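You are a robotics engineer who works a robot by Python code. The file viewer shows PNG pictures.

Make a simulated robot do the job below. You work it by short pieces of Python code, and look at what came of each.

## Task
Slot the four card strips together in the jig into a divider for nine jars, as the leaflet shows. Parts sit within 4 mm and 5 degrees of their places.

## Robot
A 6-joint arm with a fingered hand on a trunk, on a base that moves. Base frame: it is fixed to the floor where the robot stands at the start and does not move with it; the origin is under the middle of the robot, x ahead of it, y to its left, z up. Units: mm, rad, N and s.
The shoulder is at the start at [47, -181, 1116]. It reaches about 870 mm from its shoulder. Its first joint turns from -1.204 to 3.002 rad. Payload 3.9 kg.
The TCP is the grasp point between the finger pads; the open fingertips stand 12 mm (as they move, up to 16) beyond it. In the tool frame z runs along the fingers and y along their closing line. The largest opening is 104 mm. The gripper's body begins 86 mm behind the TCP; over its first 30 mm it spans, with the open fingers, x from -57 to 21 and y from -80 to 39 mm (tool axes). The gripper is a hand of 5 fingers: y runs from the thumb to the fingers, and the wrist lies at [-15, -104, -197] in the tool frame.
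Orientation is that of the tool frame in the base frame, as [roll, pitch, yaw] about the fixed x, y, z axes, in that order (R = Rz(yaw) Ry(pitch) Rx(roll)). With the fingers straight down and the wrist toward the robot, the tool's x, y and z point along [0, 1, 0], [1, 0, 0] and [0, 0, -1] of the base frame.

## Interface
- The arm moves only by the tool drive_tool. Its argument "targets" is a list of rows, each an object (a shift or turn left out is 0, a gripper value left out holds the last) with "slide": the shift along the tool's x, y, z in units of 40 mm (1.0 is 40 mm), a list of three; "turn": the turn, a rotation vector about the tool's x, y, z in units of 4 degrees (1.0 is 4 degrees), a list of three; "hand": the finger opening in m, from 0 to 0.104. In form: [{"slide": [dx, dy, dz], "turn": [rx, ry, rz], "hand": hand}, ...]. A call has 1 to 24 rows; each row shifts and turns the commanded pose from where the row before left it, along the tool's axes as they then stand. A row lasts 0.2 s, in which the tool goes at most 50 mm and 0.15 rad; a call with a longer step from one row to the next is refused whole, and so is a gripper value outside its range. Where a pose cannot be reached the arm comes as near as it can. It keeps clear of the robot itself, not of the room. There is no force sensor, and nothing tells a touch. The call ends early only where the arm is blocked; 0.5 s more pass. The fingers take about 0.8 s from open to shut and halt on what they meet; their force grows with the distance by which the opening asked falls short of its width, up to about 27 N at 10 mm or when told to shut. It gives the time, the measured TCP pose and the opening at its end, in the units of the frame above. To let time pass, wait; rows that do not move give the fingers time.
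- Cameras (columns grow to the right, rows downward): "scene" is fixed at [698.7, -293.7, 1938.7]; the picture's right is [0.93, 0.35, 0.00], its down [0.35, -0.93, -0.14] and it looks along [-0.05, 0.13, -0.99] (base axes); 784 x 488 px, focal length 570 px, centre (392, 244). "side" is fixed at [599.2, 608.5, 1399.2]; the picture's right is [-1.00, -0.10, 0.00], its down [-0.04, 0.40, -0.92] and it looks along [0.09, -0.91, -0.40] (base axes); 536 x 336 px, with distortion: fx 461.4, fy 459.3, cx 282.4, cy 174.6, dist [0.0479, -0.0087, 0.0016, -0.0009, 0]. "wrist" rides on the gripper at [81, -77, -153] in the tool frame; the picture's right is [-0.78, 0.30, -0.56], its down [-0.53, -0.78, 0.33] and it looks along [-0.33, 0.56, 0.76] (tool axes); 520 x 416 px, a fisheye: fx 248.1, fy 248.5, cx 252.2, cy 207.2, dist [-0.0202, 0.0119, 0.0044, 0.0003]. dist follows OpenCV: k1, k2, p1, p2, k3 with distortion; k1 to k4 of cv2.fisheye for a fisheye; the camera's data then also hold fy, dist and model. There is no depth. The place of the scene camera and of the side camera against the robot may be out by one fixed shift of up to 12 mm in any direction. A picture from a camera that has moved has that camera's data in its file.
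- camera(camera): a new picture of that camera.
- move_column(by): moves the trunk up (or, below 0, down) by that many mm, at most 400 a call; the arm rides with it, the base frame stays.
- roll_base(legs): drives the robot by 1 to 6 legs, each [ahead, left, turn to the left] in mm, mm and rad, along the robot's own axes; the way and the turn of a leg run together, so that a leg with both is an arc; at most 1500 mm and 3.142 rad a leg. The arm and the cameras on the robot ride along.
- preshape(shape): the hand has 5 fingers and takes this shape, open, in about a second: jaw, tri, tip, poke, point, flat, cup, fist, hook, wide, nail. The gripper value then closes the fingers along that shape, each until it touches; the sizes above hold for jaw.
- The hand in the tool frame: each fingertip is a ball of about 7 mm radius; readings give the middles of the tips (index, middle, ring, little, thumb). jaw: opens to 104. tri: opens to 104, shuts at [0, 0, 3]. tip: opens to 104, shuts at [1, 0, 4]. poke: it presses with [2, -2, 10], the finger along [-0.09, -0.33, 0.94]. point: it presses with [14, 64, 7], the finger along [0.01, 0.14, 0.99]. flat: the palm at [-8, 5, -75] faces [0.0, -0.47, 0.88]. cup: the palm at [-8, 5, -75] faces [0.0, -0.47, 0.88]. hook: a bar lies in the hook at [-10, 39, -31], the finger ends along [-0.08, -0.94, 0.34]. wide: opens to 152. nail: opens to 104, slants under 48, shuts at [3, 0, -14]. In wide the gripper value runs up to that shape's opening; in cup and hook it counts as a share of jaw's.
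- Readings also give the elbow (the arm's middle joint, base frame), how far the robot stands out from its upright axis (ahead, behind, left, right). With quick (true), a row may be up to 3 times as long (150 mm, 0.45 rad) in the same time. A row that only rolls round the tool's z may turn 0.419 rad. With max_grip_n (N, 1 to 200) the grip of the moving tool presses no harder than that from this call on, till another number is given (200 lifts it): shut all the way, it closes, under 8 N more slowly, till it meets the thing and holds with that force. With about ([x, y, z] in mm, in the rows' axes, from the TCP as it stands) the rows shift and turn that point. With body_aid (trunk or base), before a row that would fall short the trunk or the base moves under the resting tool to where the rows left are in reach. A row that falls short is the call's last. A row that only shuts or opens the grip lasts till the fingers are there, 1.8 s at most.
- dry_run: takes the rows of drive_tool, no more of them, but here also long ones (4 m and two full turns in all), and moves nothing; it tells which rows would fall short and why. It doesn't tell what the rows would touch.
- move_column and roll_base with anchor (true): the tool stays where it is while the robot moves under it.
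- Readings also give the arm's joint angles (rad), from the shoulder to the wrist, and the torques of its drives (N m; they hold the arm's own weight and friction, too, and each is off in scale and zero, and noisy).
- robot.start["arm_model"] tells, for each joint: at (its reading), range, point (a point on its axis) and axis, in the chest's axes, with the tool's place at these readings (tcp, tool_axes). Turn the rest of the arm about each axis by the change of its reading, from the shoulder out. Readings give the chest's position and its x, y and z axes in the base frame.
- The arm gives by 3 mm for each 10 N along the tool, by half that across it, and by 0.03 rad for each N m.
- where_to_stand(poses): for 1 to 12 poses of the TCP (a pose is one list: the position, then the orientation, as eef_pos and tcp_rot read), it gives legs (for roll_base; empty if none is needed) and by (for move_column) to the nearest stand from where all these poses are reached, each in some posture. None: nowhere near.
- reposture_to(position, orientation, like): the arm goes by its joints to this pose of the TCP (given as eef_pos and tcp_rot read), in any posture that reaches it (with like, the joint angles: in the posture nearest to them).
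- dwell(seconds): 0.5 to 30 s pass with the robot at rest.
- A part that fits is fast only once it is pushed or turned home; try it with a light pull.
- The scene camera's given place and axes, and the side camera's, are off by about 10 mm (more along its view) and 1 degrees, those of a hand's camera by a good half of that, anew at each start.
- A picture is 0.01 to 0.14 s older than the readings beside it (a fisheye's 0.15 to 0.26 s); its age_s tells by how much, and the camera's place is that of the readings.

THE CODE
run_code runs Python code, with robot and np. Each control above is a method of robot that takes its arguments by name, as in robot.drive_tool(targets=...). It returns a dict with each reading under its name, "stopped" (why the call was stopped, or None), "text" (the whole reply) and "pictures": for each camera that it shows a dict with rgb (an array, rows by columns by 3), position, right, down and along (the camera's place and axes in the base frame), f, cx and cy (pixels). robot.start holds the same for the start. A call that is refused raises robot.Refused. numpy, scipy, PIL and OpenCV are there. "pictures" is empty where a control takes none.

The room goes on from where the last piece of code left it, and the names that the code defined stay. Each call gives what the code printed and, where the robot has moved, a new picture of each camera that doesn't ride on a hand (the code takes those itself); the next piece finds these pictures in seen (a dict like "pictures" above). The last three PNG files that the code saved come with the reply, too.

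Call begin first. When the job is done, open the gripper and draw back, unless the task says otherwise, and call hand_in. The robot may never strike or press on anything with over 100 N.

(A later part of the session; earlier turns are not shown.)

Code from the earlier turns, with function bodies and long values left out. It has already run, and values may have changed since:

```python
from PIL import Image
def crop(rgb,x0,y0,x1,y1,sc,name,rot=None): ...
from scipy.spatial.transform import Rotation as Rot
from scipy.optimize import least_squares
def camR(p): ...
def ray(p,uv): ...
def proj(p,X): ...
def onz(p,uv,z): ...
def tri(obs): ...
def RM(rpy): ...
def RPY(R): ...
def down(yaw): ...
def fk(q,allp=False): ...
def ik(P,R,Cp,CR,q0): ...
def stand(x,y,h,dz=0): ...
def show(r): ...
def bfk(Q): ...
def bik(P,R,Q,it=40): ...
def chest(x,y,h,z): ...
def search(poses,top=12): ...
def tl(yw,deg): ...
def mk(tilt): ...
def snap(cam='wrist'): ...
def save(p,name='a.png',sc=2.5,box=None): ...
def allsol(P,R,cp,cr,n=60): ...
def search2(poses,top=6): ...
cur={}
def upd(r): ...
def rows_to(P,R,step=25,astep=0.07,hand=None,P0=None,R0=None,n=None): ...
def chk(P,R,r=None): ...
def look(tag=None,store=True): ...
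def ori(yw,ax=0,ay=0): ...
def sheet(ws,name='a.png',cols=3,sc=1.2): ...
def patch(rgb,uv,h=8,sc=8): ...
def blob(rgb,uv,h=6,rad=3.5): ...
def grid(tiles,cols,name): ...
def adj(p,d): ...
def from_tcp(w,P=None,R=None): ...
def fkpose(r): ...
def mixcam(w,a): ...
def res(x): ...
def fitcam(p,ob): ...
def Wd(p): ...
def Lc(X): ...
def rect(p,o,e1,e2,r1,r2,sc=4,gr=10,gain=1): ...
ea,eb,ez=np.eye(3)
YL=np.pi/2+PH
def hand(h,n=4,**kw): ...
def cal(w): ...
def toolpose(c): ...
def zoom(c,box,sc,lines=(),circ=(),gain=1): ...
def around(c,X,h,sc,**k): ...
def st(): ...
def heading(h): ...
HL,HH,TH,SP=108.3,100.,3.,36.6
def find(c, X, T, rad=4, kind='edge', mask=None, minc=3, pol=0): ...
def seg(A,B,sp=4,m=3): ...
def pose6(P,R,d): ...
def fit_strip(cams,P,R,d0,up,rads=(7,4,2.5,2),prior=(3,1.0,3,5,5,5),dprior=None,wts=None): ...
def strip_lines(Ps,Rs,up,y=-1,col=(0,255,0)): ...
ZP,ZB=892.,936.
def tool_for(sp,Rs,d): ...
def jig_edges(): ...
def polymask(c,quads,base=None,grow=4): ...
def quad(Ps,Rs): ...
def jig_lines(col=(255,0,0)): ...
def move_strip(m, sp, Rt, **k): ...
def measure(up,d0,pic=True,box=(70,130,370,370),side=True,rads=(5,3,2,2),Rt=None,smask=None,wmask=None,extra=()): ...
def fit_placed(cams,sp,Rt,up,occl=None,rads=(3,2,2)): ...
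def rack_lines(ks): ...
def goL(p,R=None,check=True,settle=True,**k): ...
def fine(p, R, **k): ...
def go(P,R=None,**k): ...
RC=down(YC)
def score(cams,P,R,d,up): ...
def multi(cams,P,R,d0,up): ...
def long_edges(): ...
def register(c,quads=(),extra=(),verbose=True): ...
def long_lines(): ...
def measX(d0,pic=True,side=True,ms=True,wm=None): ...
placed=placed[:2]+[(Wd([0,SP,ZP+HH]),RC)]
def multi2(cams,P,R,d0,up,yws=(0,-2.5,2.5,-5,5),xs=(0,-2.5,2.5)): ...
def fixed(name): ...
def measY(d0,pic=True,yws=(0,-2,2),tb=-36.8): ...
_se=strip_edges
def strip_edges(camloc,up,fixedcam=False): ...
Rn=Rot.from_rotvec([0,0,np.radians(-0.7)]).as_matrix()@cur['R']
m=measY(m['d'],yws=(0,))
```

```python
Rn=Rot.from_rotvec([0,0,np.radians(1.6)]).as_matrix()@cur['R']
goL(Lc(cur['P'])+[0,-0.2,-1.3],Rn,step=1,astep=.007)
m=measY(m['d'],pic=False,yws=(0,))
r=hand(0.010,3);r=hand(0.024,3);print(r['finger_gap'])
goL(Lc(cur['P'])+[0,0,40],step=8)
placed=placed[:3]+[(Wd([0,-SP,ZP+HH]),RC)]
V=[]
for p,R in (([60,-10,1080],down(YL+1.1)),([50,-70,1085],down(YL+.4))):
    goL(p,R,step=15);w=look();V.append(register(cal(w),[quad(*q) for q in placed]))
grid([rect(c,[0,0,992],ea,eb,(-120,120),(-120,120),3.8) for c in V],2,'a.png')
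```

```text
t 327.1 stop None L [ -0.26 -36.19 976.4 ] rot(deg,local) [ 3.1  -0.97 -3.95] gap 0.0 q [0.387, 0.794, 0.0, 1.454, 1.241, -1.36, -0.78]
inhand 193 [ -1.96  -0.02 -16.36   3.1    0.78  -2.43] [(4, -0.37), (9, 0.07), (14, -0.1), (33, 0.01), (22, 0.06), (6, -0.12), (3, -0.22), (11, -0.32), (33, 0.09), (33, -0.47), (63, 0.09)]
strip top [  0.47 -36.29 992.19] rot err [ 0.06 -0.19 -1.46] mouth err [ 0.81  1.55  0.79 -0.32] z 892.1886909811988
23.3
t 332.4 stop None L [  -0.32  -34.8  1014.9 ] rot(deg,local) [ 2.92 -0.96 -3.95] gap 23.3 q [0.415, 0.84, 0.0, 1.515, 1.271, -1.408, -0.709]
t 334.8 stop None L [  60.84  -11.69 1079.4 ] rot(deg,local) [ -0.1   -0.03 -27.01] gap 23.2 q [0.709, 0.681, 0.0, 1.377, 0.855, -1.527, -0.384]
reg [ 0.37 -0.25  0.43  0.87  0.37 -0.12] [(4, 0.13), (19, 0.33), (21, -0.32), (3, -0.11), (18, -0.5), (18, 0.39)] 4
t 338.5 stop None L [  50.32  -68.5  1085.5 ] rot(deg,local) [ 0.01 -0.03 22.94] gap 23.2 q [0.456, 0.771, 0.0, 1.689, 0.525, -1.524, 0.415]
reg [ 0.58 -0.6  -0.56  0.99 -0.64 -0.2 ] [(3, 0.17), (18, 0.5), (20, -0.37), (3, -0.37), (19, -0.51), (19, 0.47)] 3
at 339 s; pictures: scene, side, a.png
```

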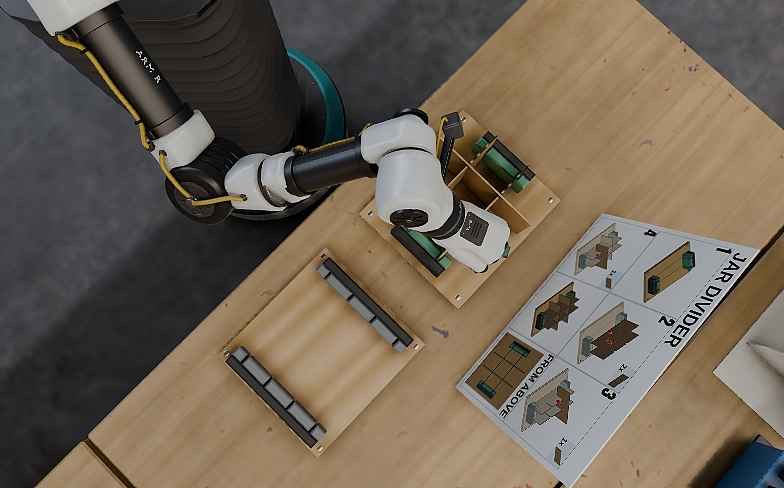

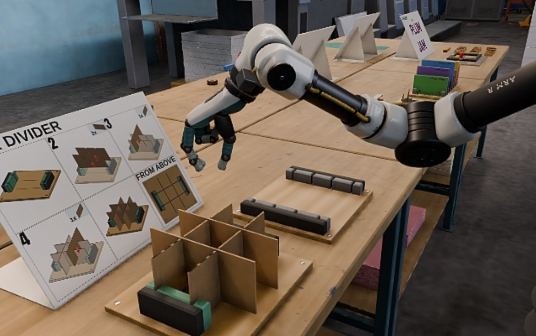

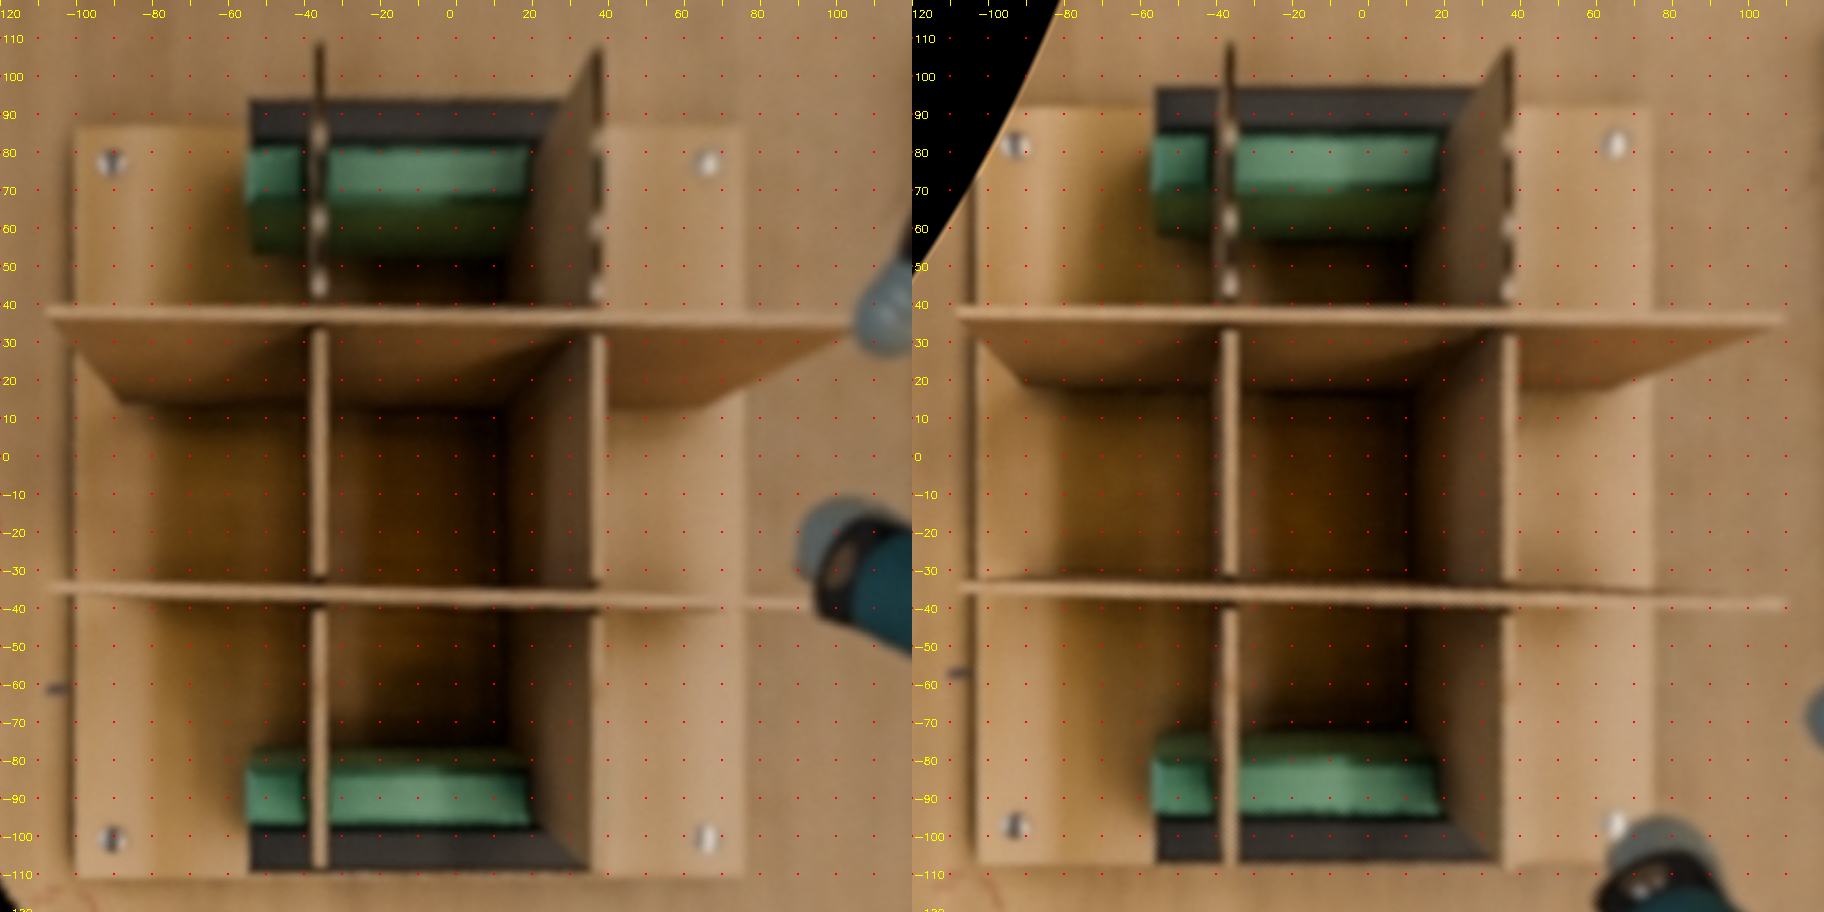

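```python
goL([30,-90,1160],down(YL+.3),step=20)
r=hand(0.104,5,max_grip_n=200)
r=upd(robot.roll_base(legs=[[0,0,-0.6],[-300,0,0]]));print(r['robot x, y, heading'],Lc(cur['P']),r['stopped'])
upd(robot.dwell(seconds=2))
dc=fixed('side');scn=fixed('scene')
ln=[]
for Ps,Rs in placed:
    q=quad(Ps,Rs);ln+=[(q[0],q[1],(0,255,0))]
Image.fromarray(around(dc,Wd([0,0,940]),85,7,lines=ln)).save('a.png')
Image.fromarray(rect(scn,[0,0,992],ea,eb,(-130,130),(-130,130),4)).save('b.png')
for Ps,Rs in placed:
    X,T=seg([-HL,0,0],[HL,0,0]);X=X@Rs.T+Ps;T=T@Rs.T;out=[]
    for cam in (dc,scn):
        i,uv,n,g=find(cam,X,T,2.5,'bright',None,8);out.append((cam,X[i],uv,n))
    f=lambda x:np.concatenate([((proj(cam,Xi+Rs[:,1]*(x[0]+x[2]*((Xi-Ps)@Rs[:,0]))[:,None]+[0,0,x[1]])-uv)*n).sum(1) for cam,Xi,uv,n in out])
    o=least_squares(f,np.zeros(3),loss='cauchy',f_scale=.4);print(Lc(Ps),'side offset, height offset, yaw deg',o.x[0].round(1),o.x[1].round(1),np.degrees(o.x[2]).round(1))
```

```text
t 340.9 stop None L [  27.87  -88.84 1158.9 ] rot(deg,local) [ 0.12 -0.02 16.98] gap 23.2 q [0.506, 0.89, 0.0, 1.84, 0.599, -1.714, 0.583]
[-178.1, 201.9, -0.218] [-396.04 -540.59 1159.1 ] None
[ 36.6  -0.  992. ] side offset, height offset, yaw deg 0.4 0.4 -0.1
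[-36.6   0.  992. ] side offset, height offset, yaw deg 0.7 -0.8 0.1
[ -0.   36.6 992. ] side offset, height offset, yaw deg 0.9 0.9 0.9
[  0.  -36.6 992. ] side offset, height offset, yaw deg 0.9 1.1 1.5
at 354 s; pictures: scene, side, a.png, b.png
```

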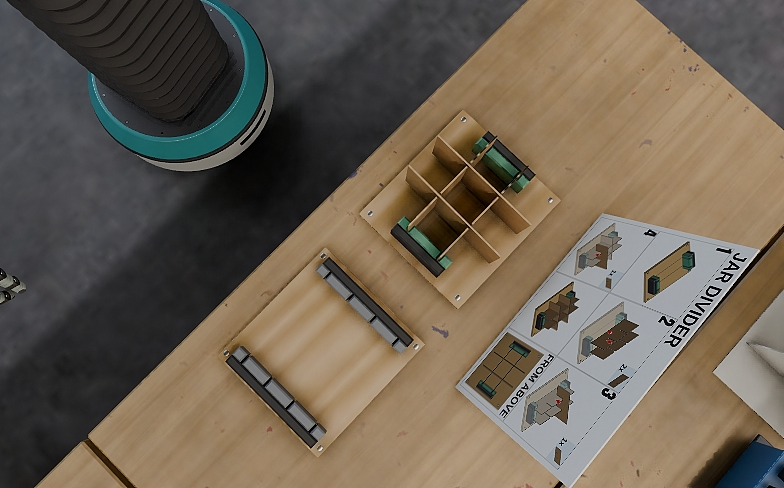

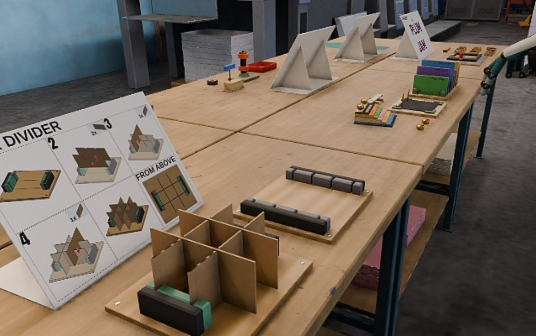

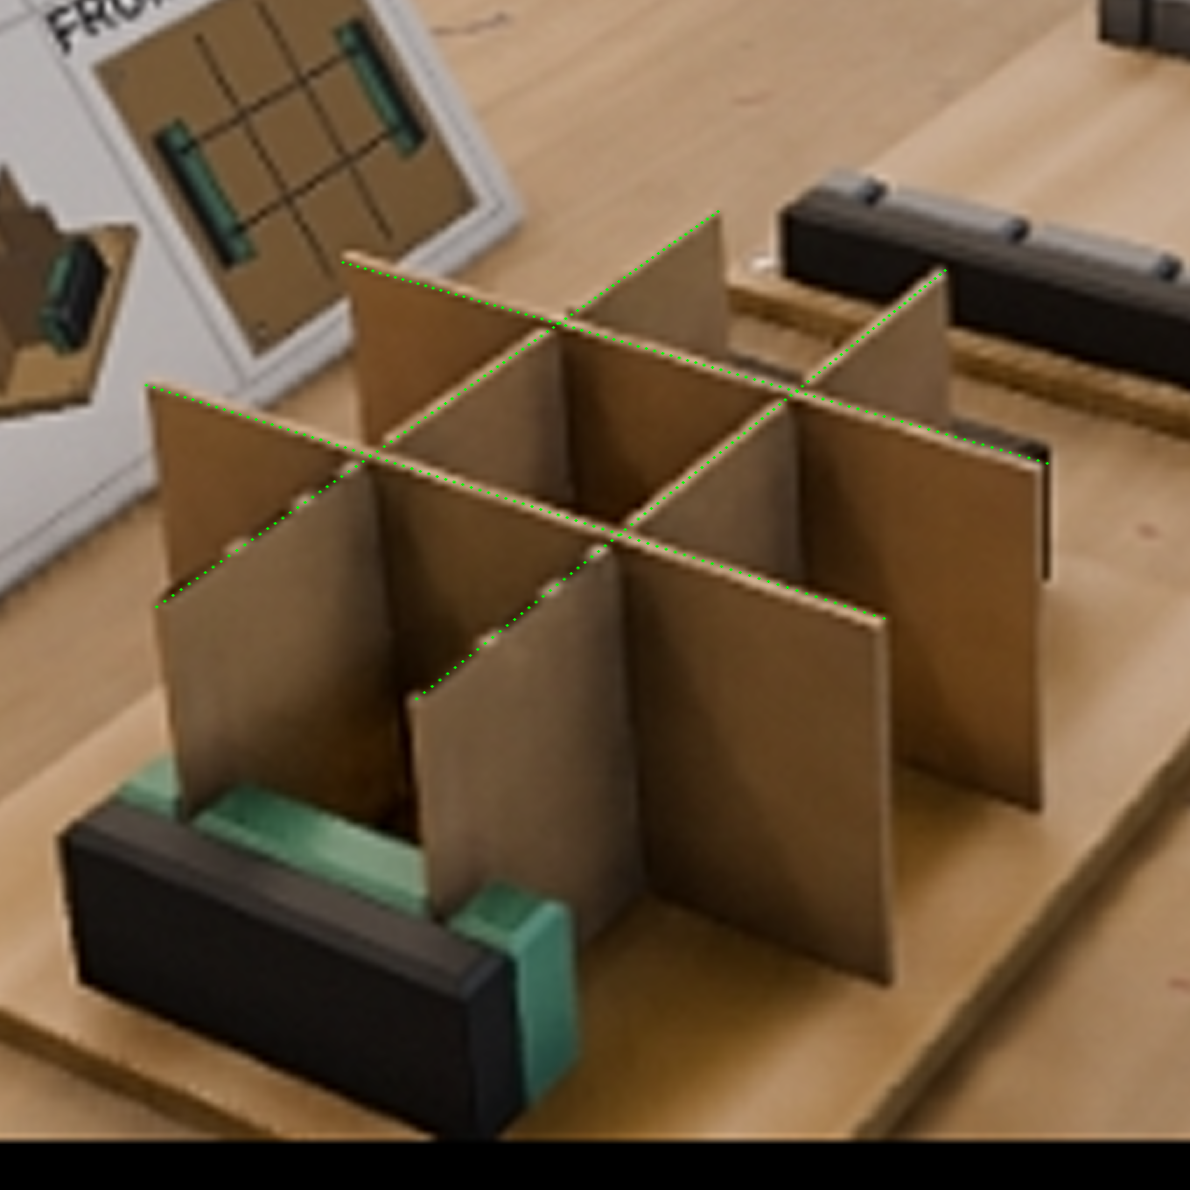

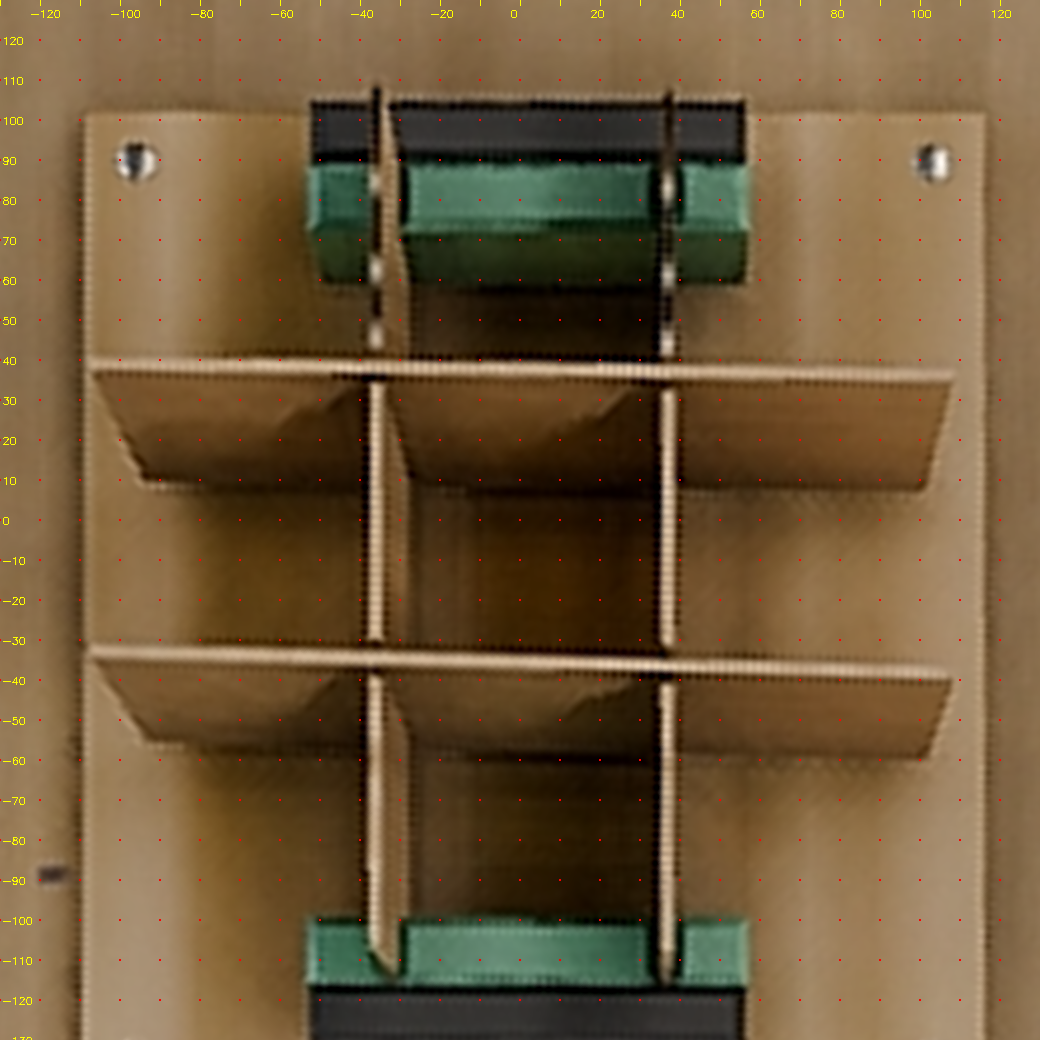

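Request:
hand_in()

```text
Handed in.
```

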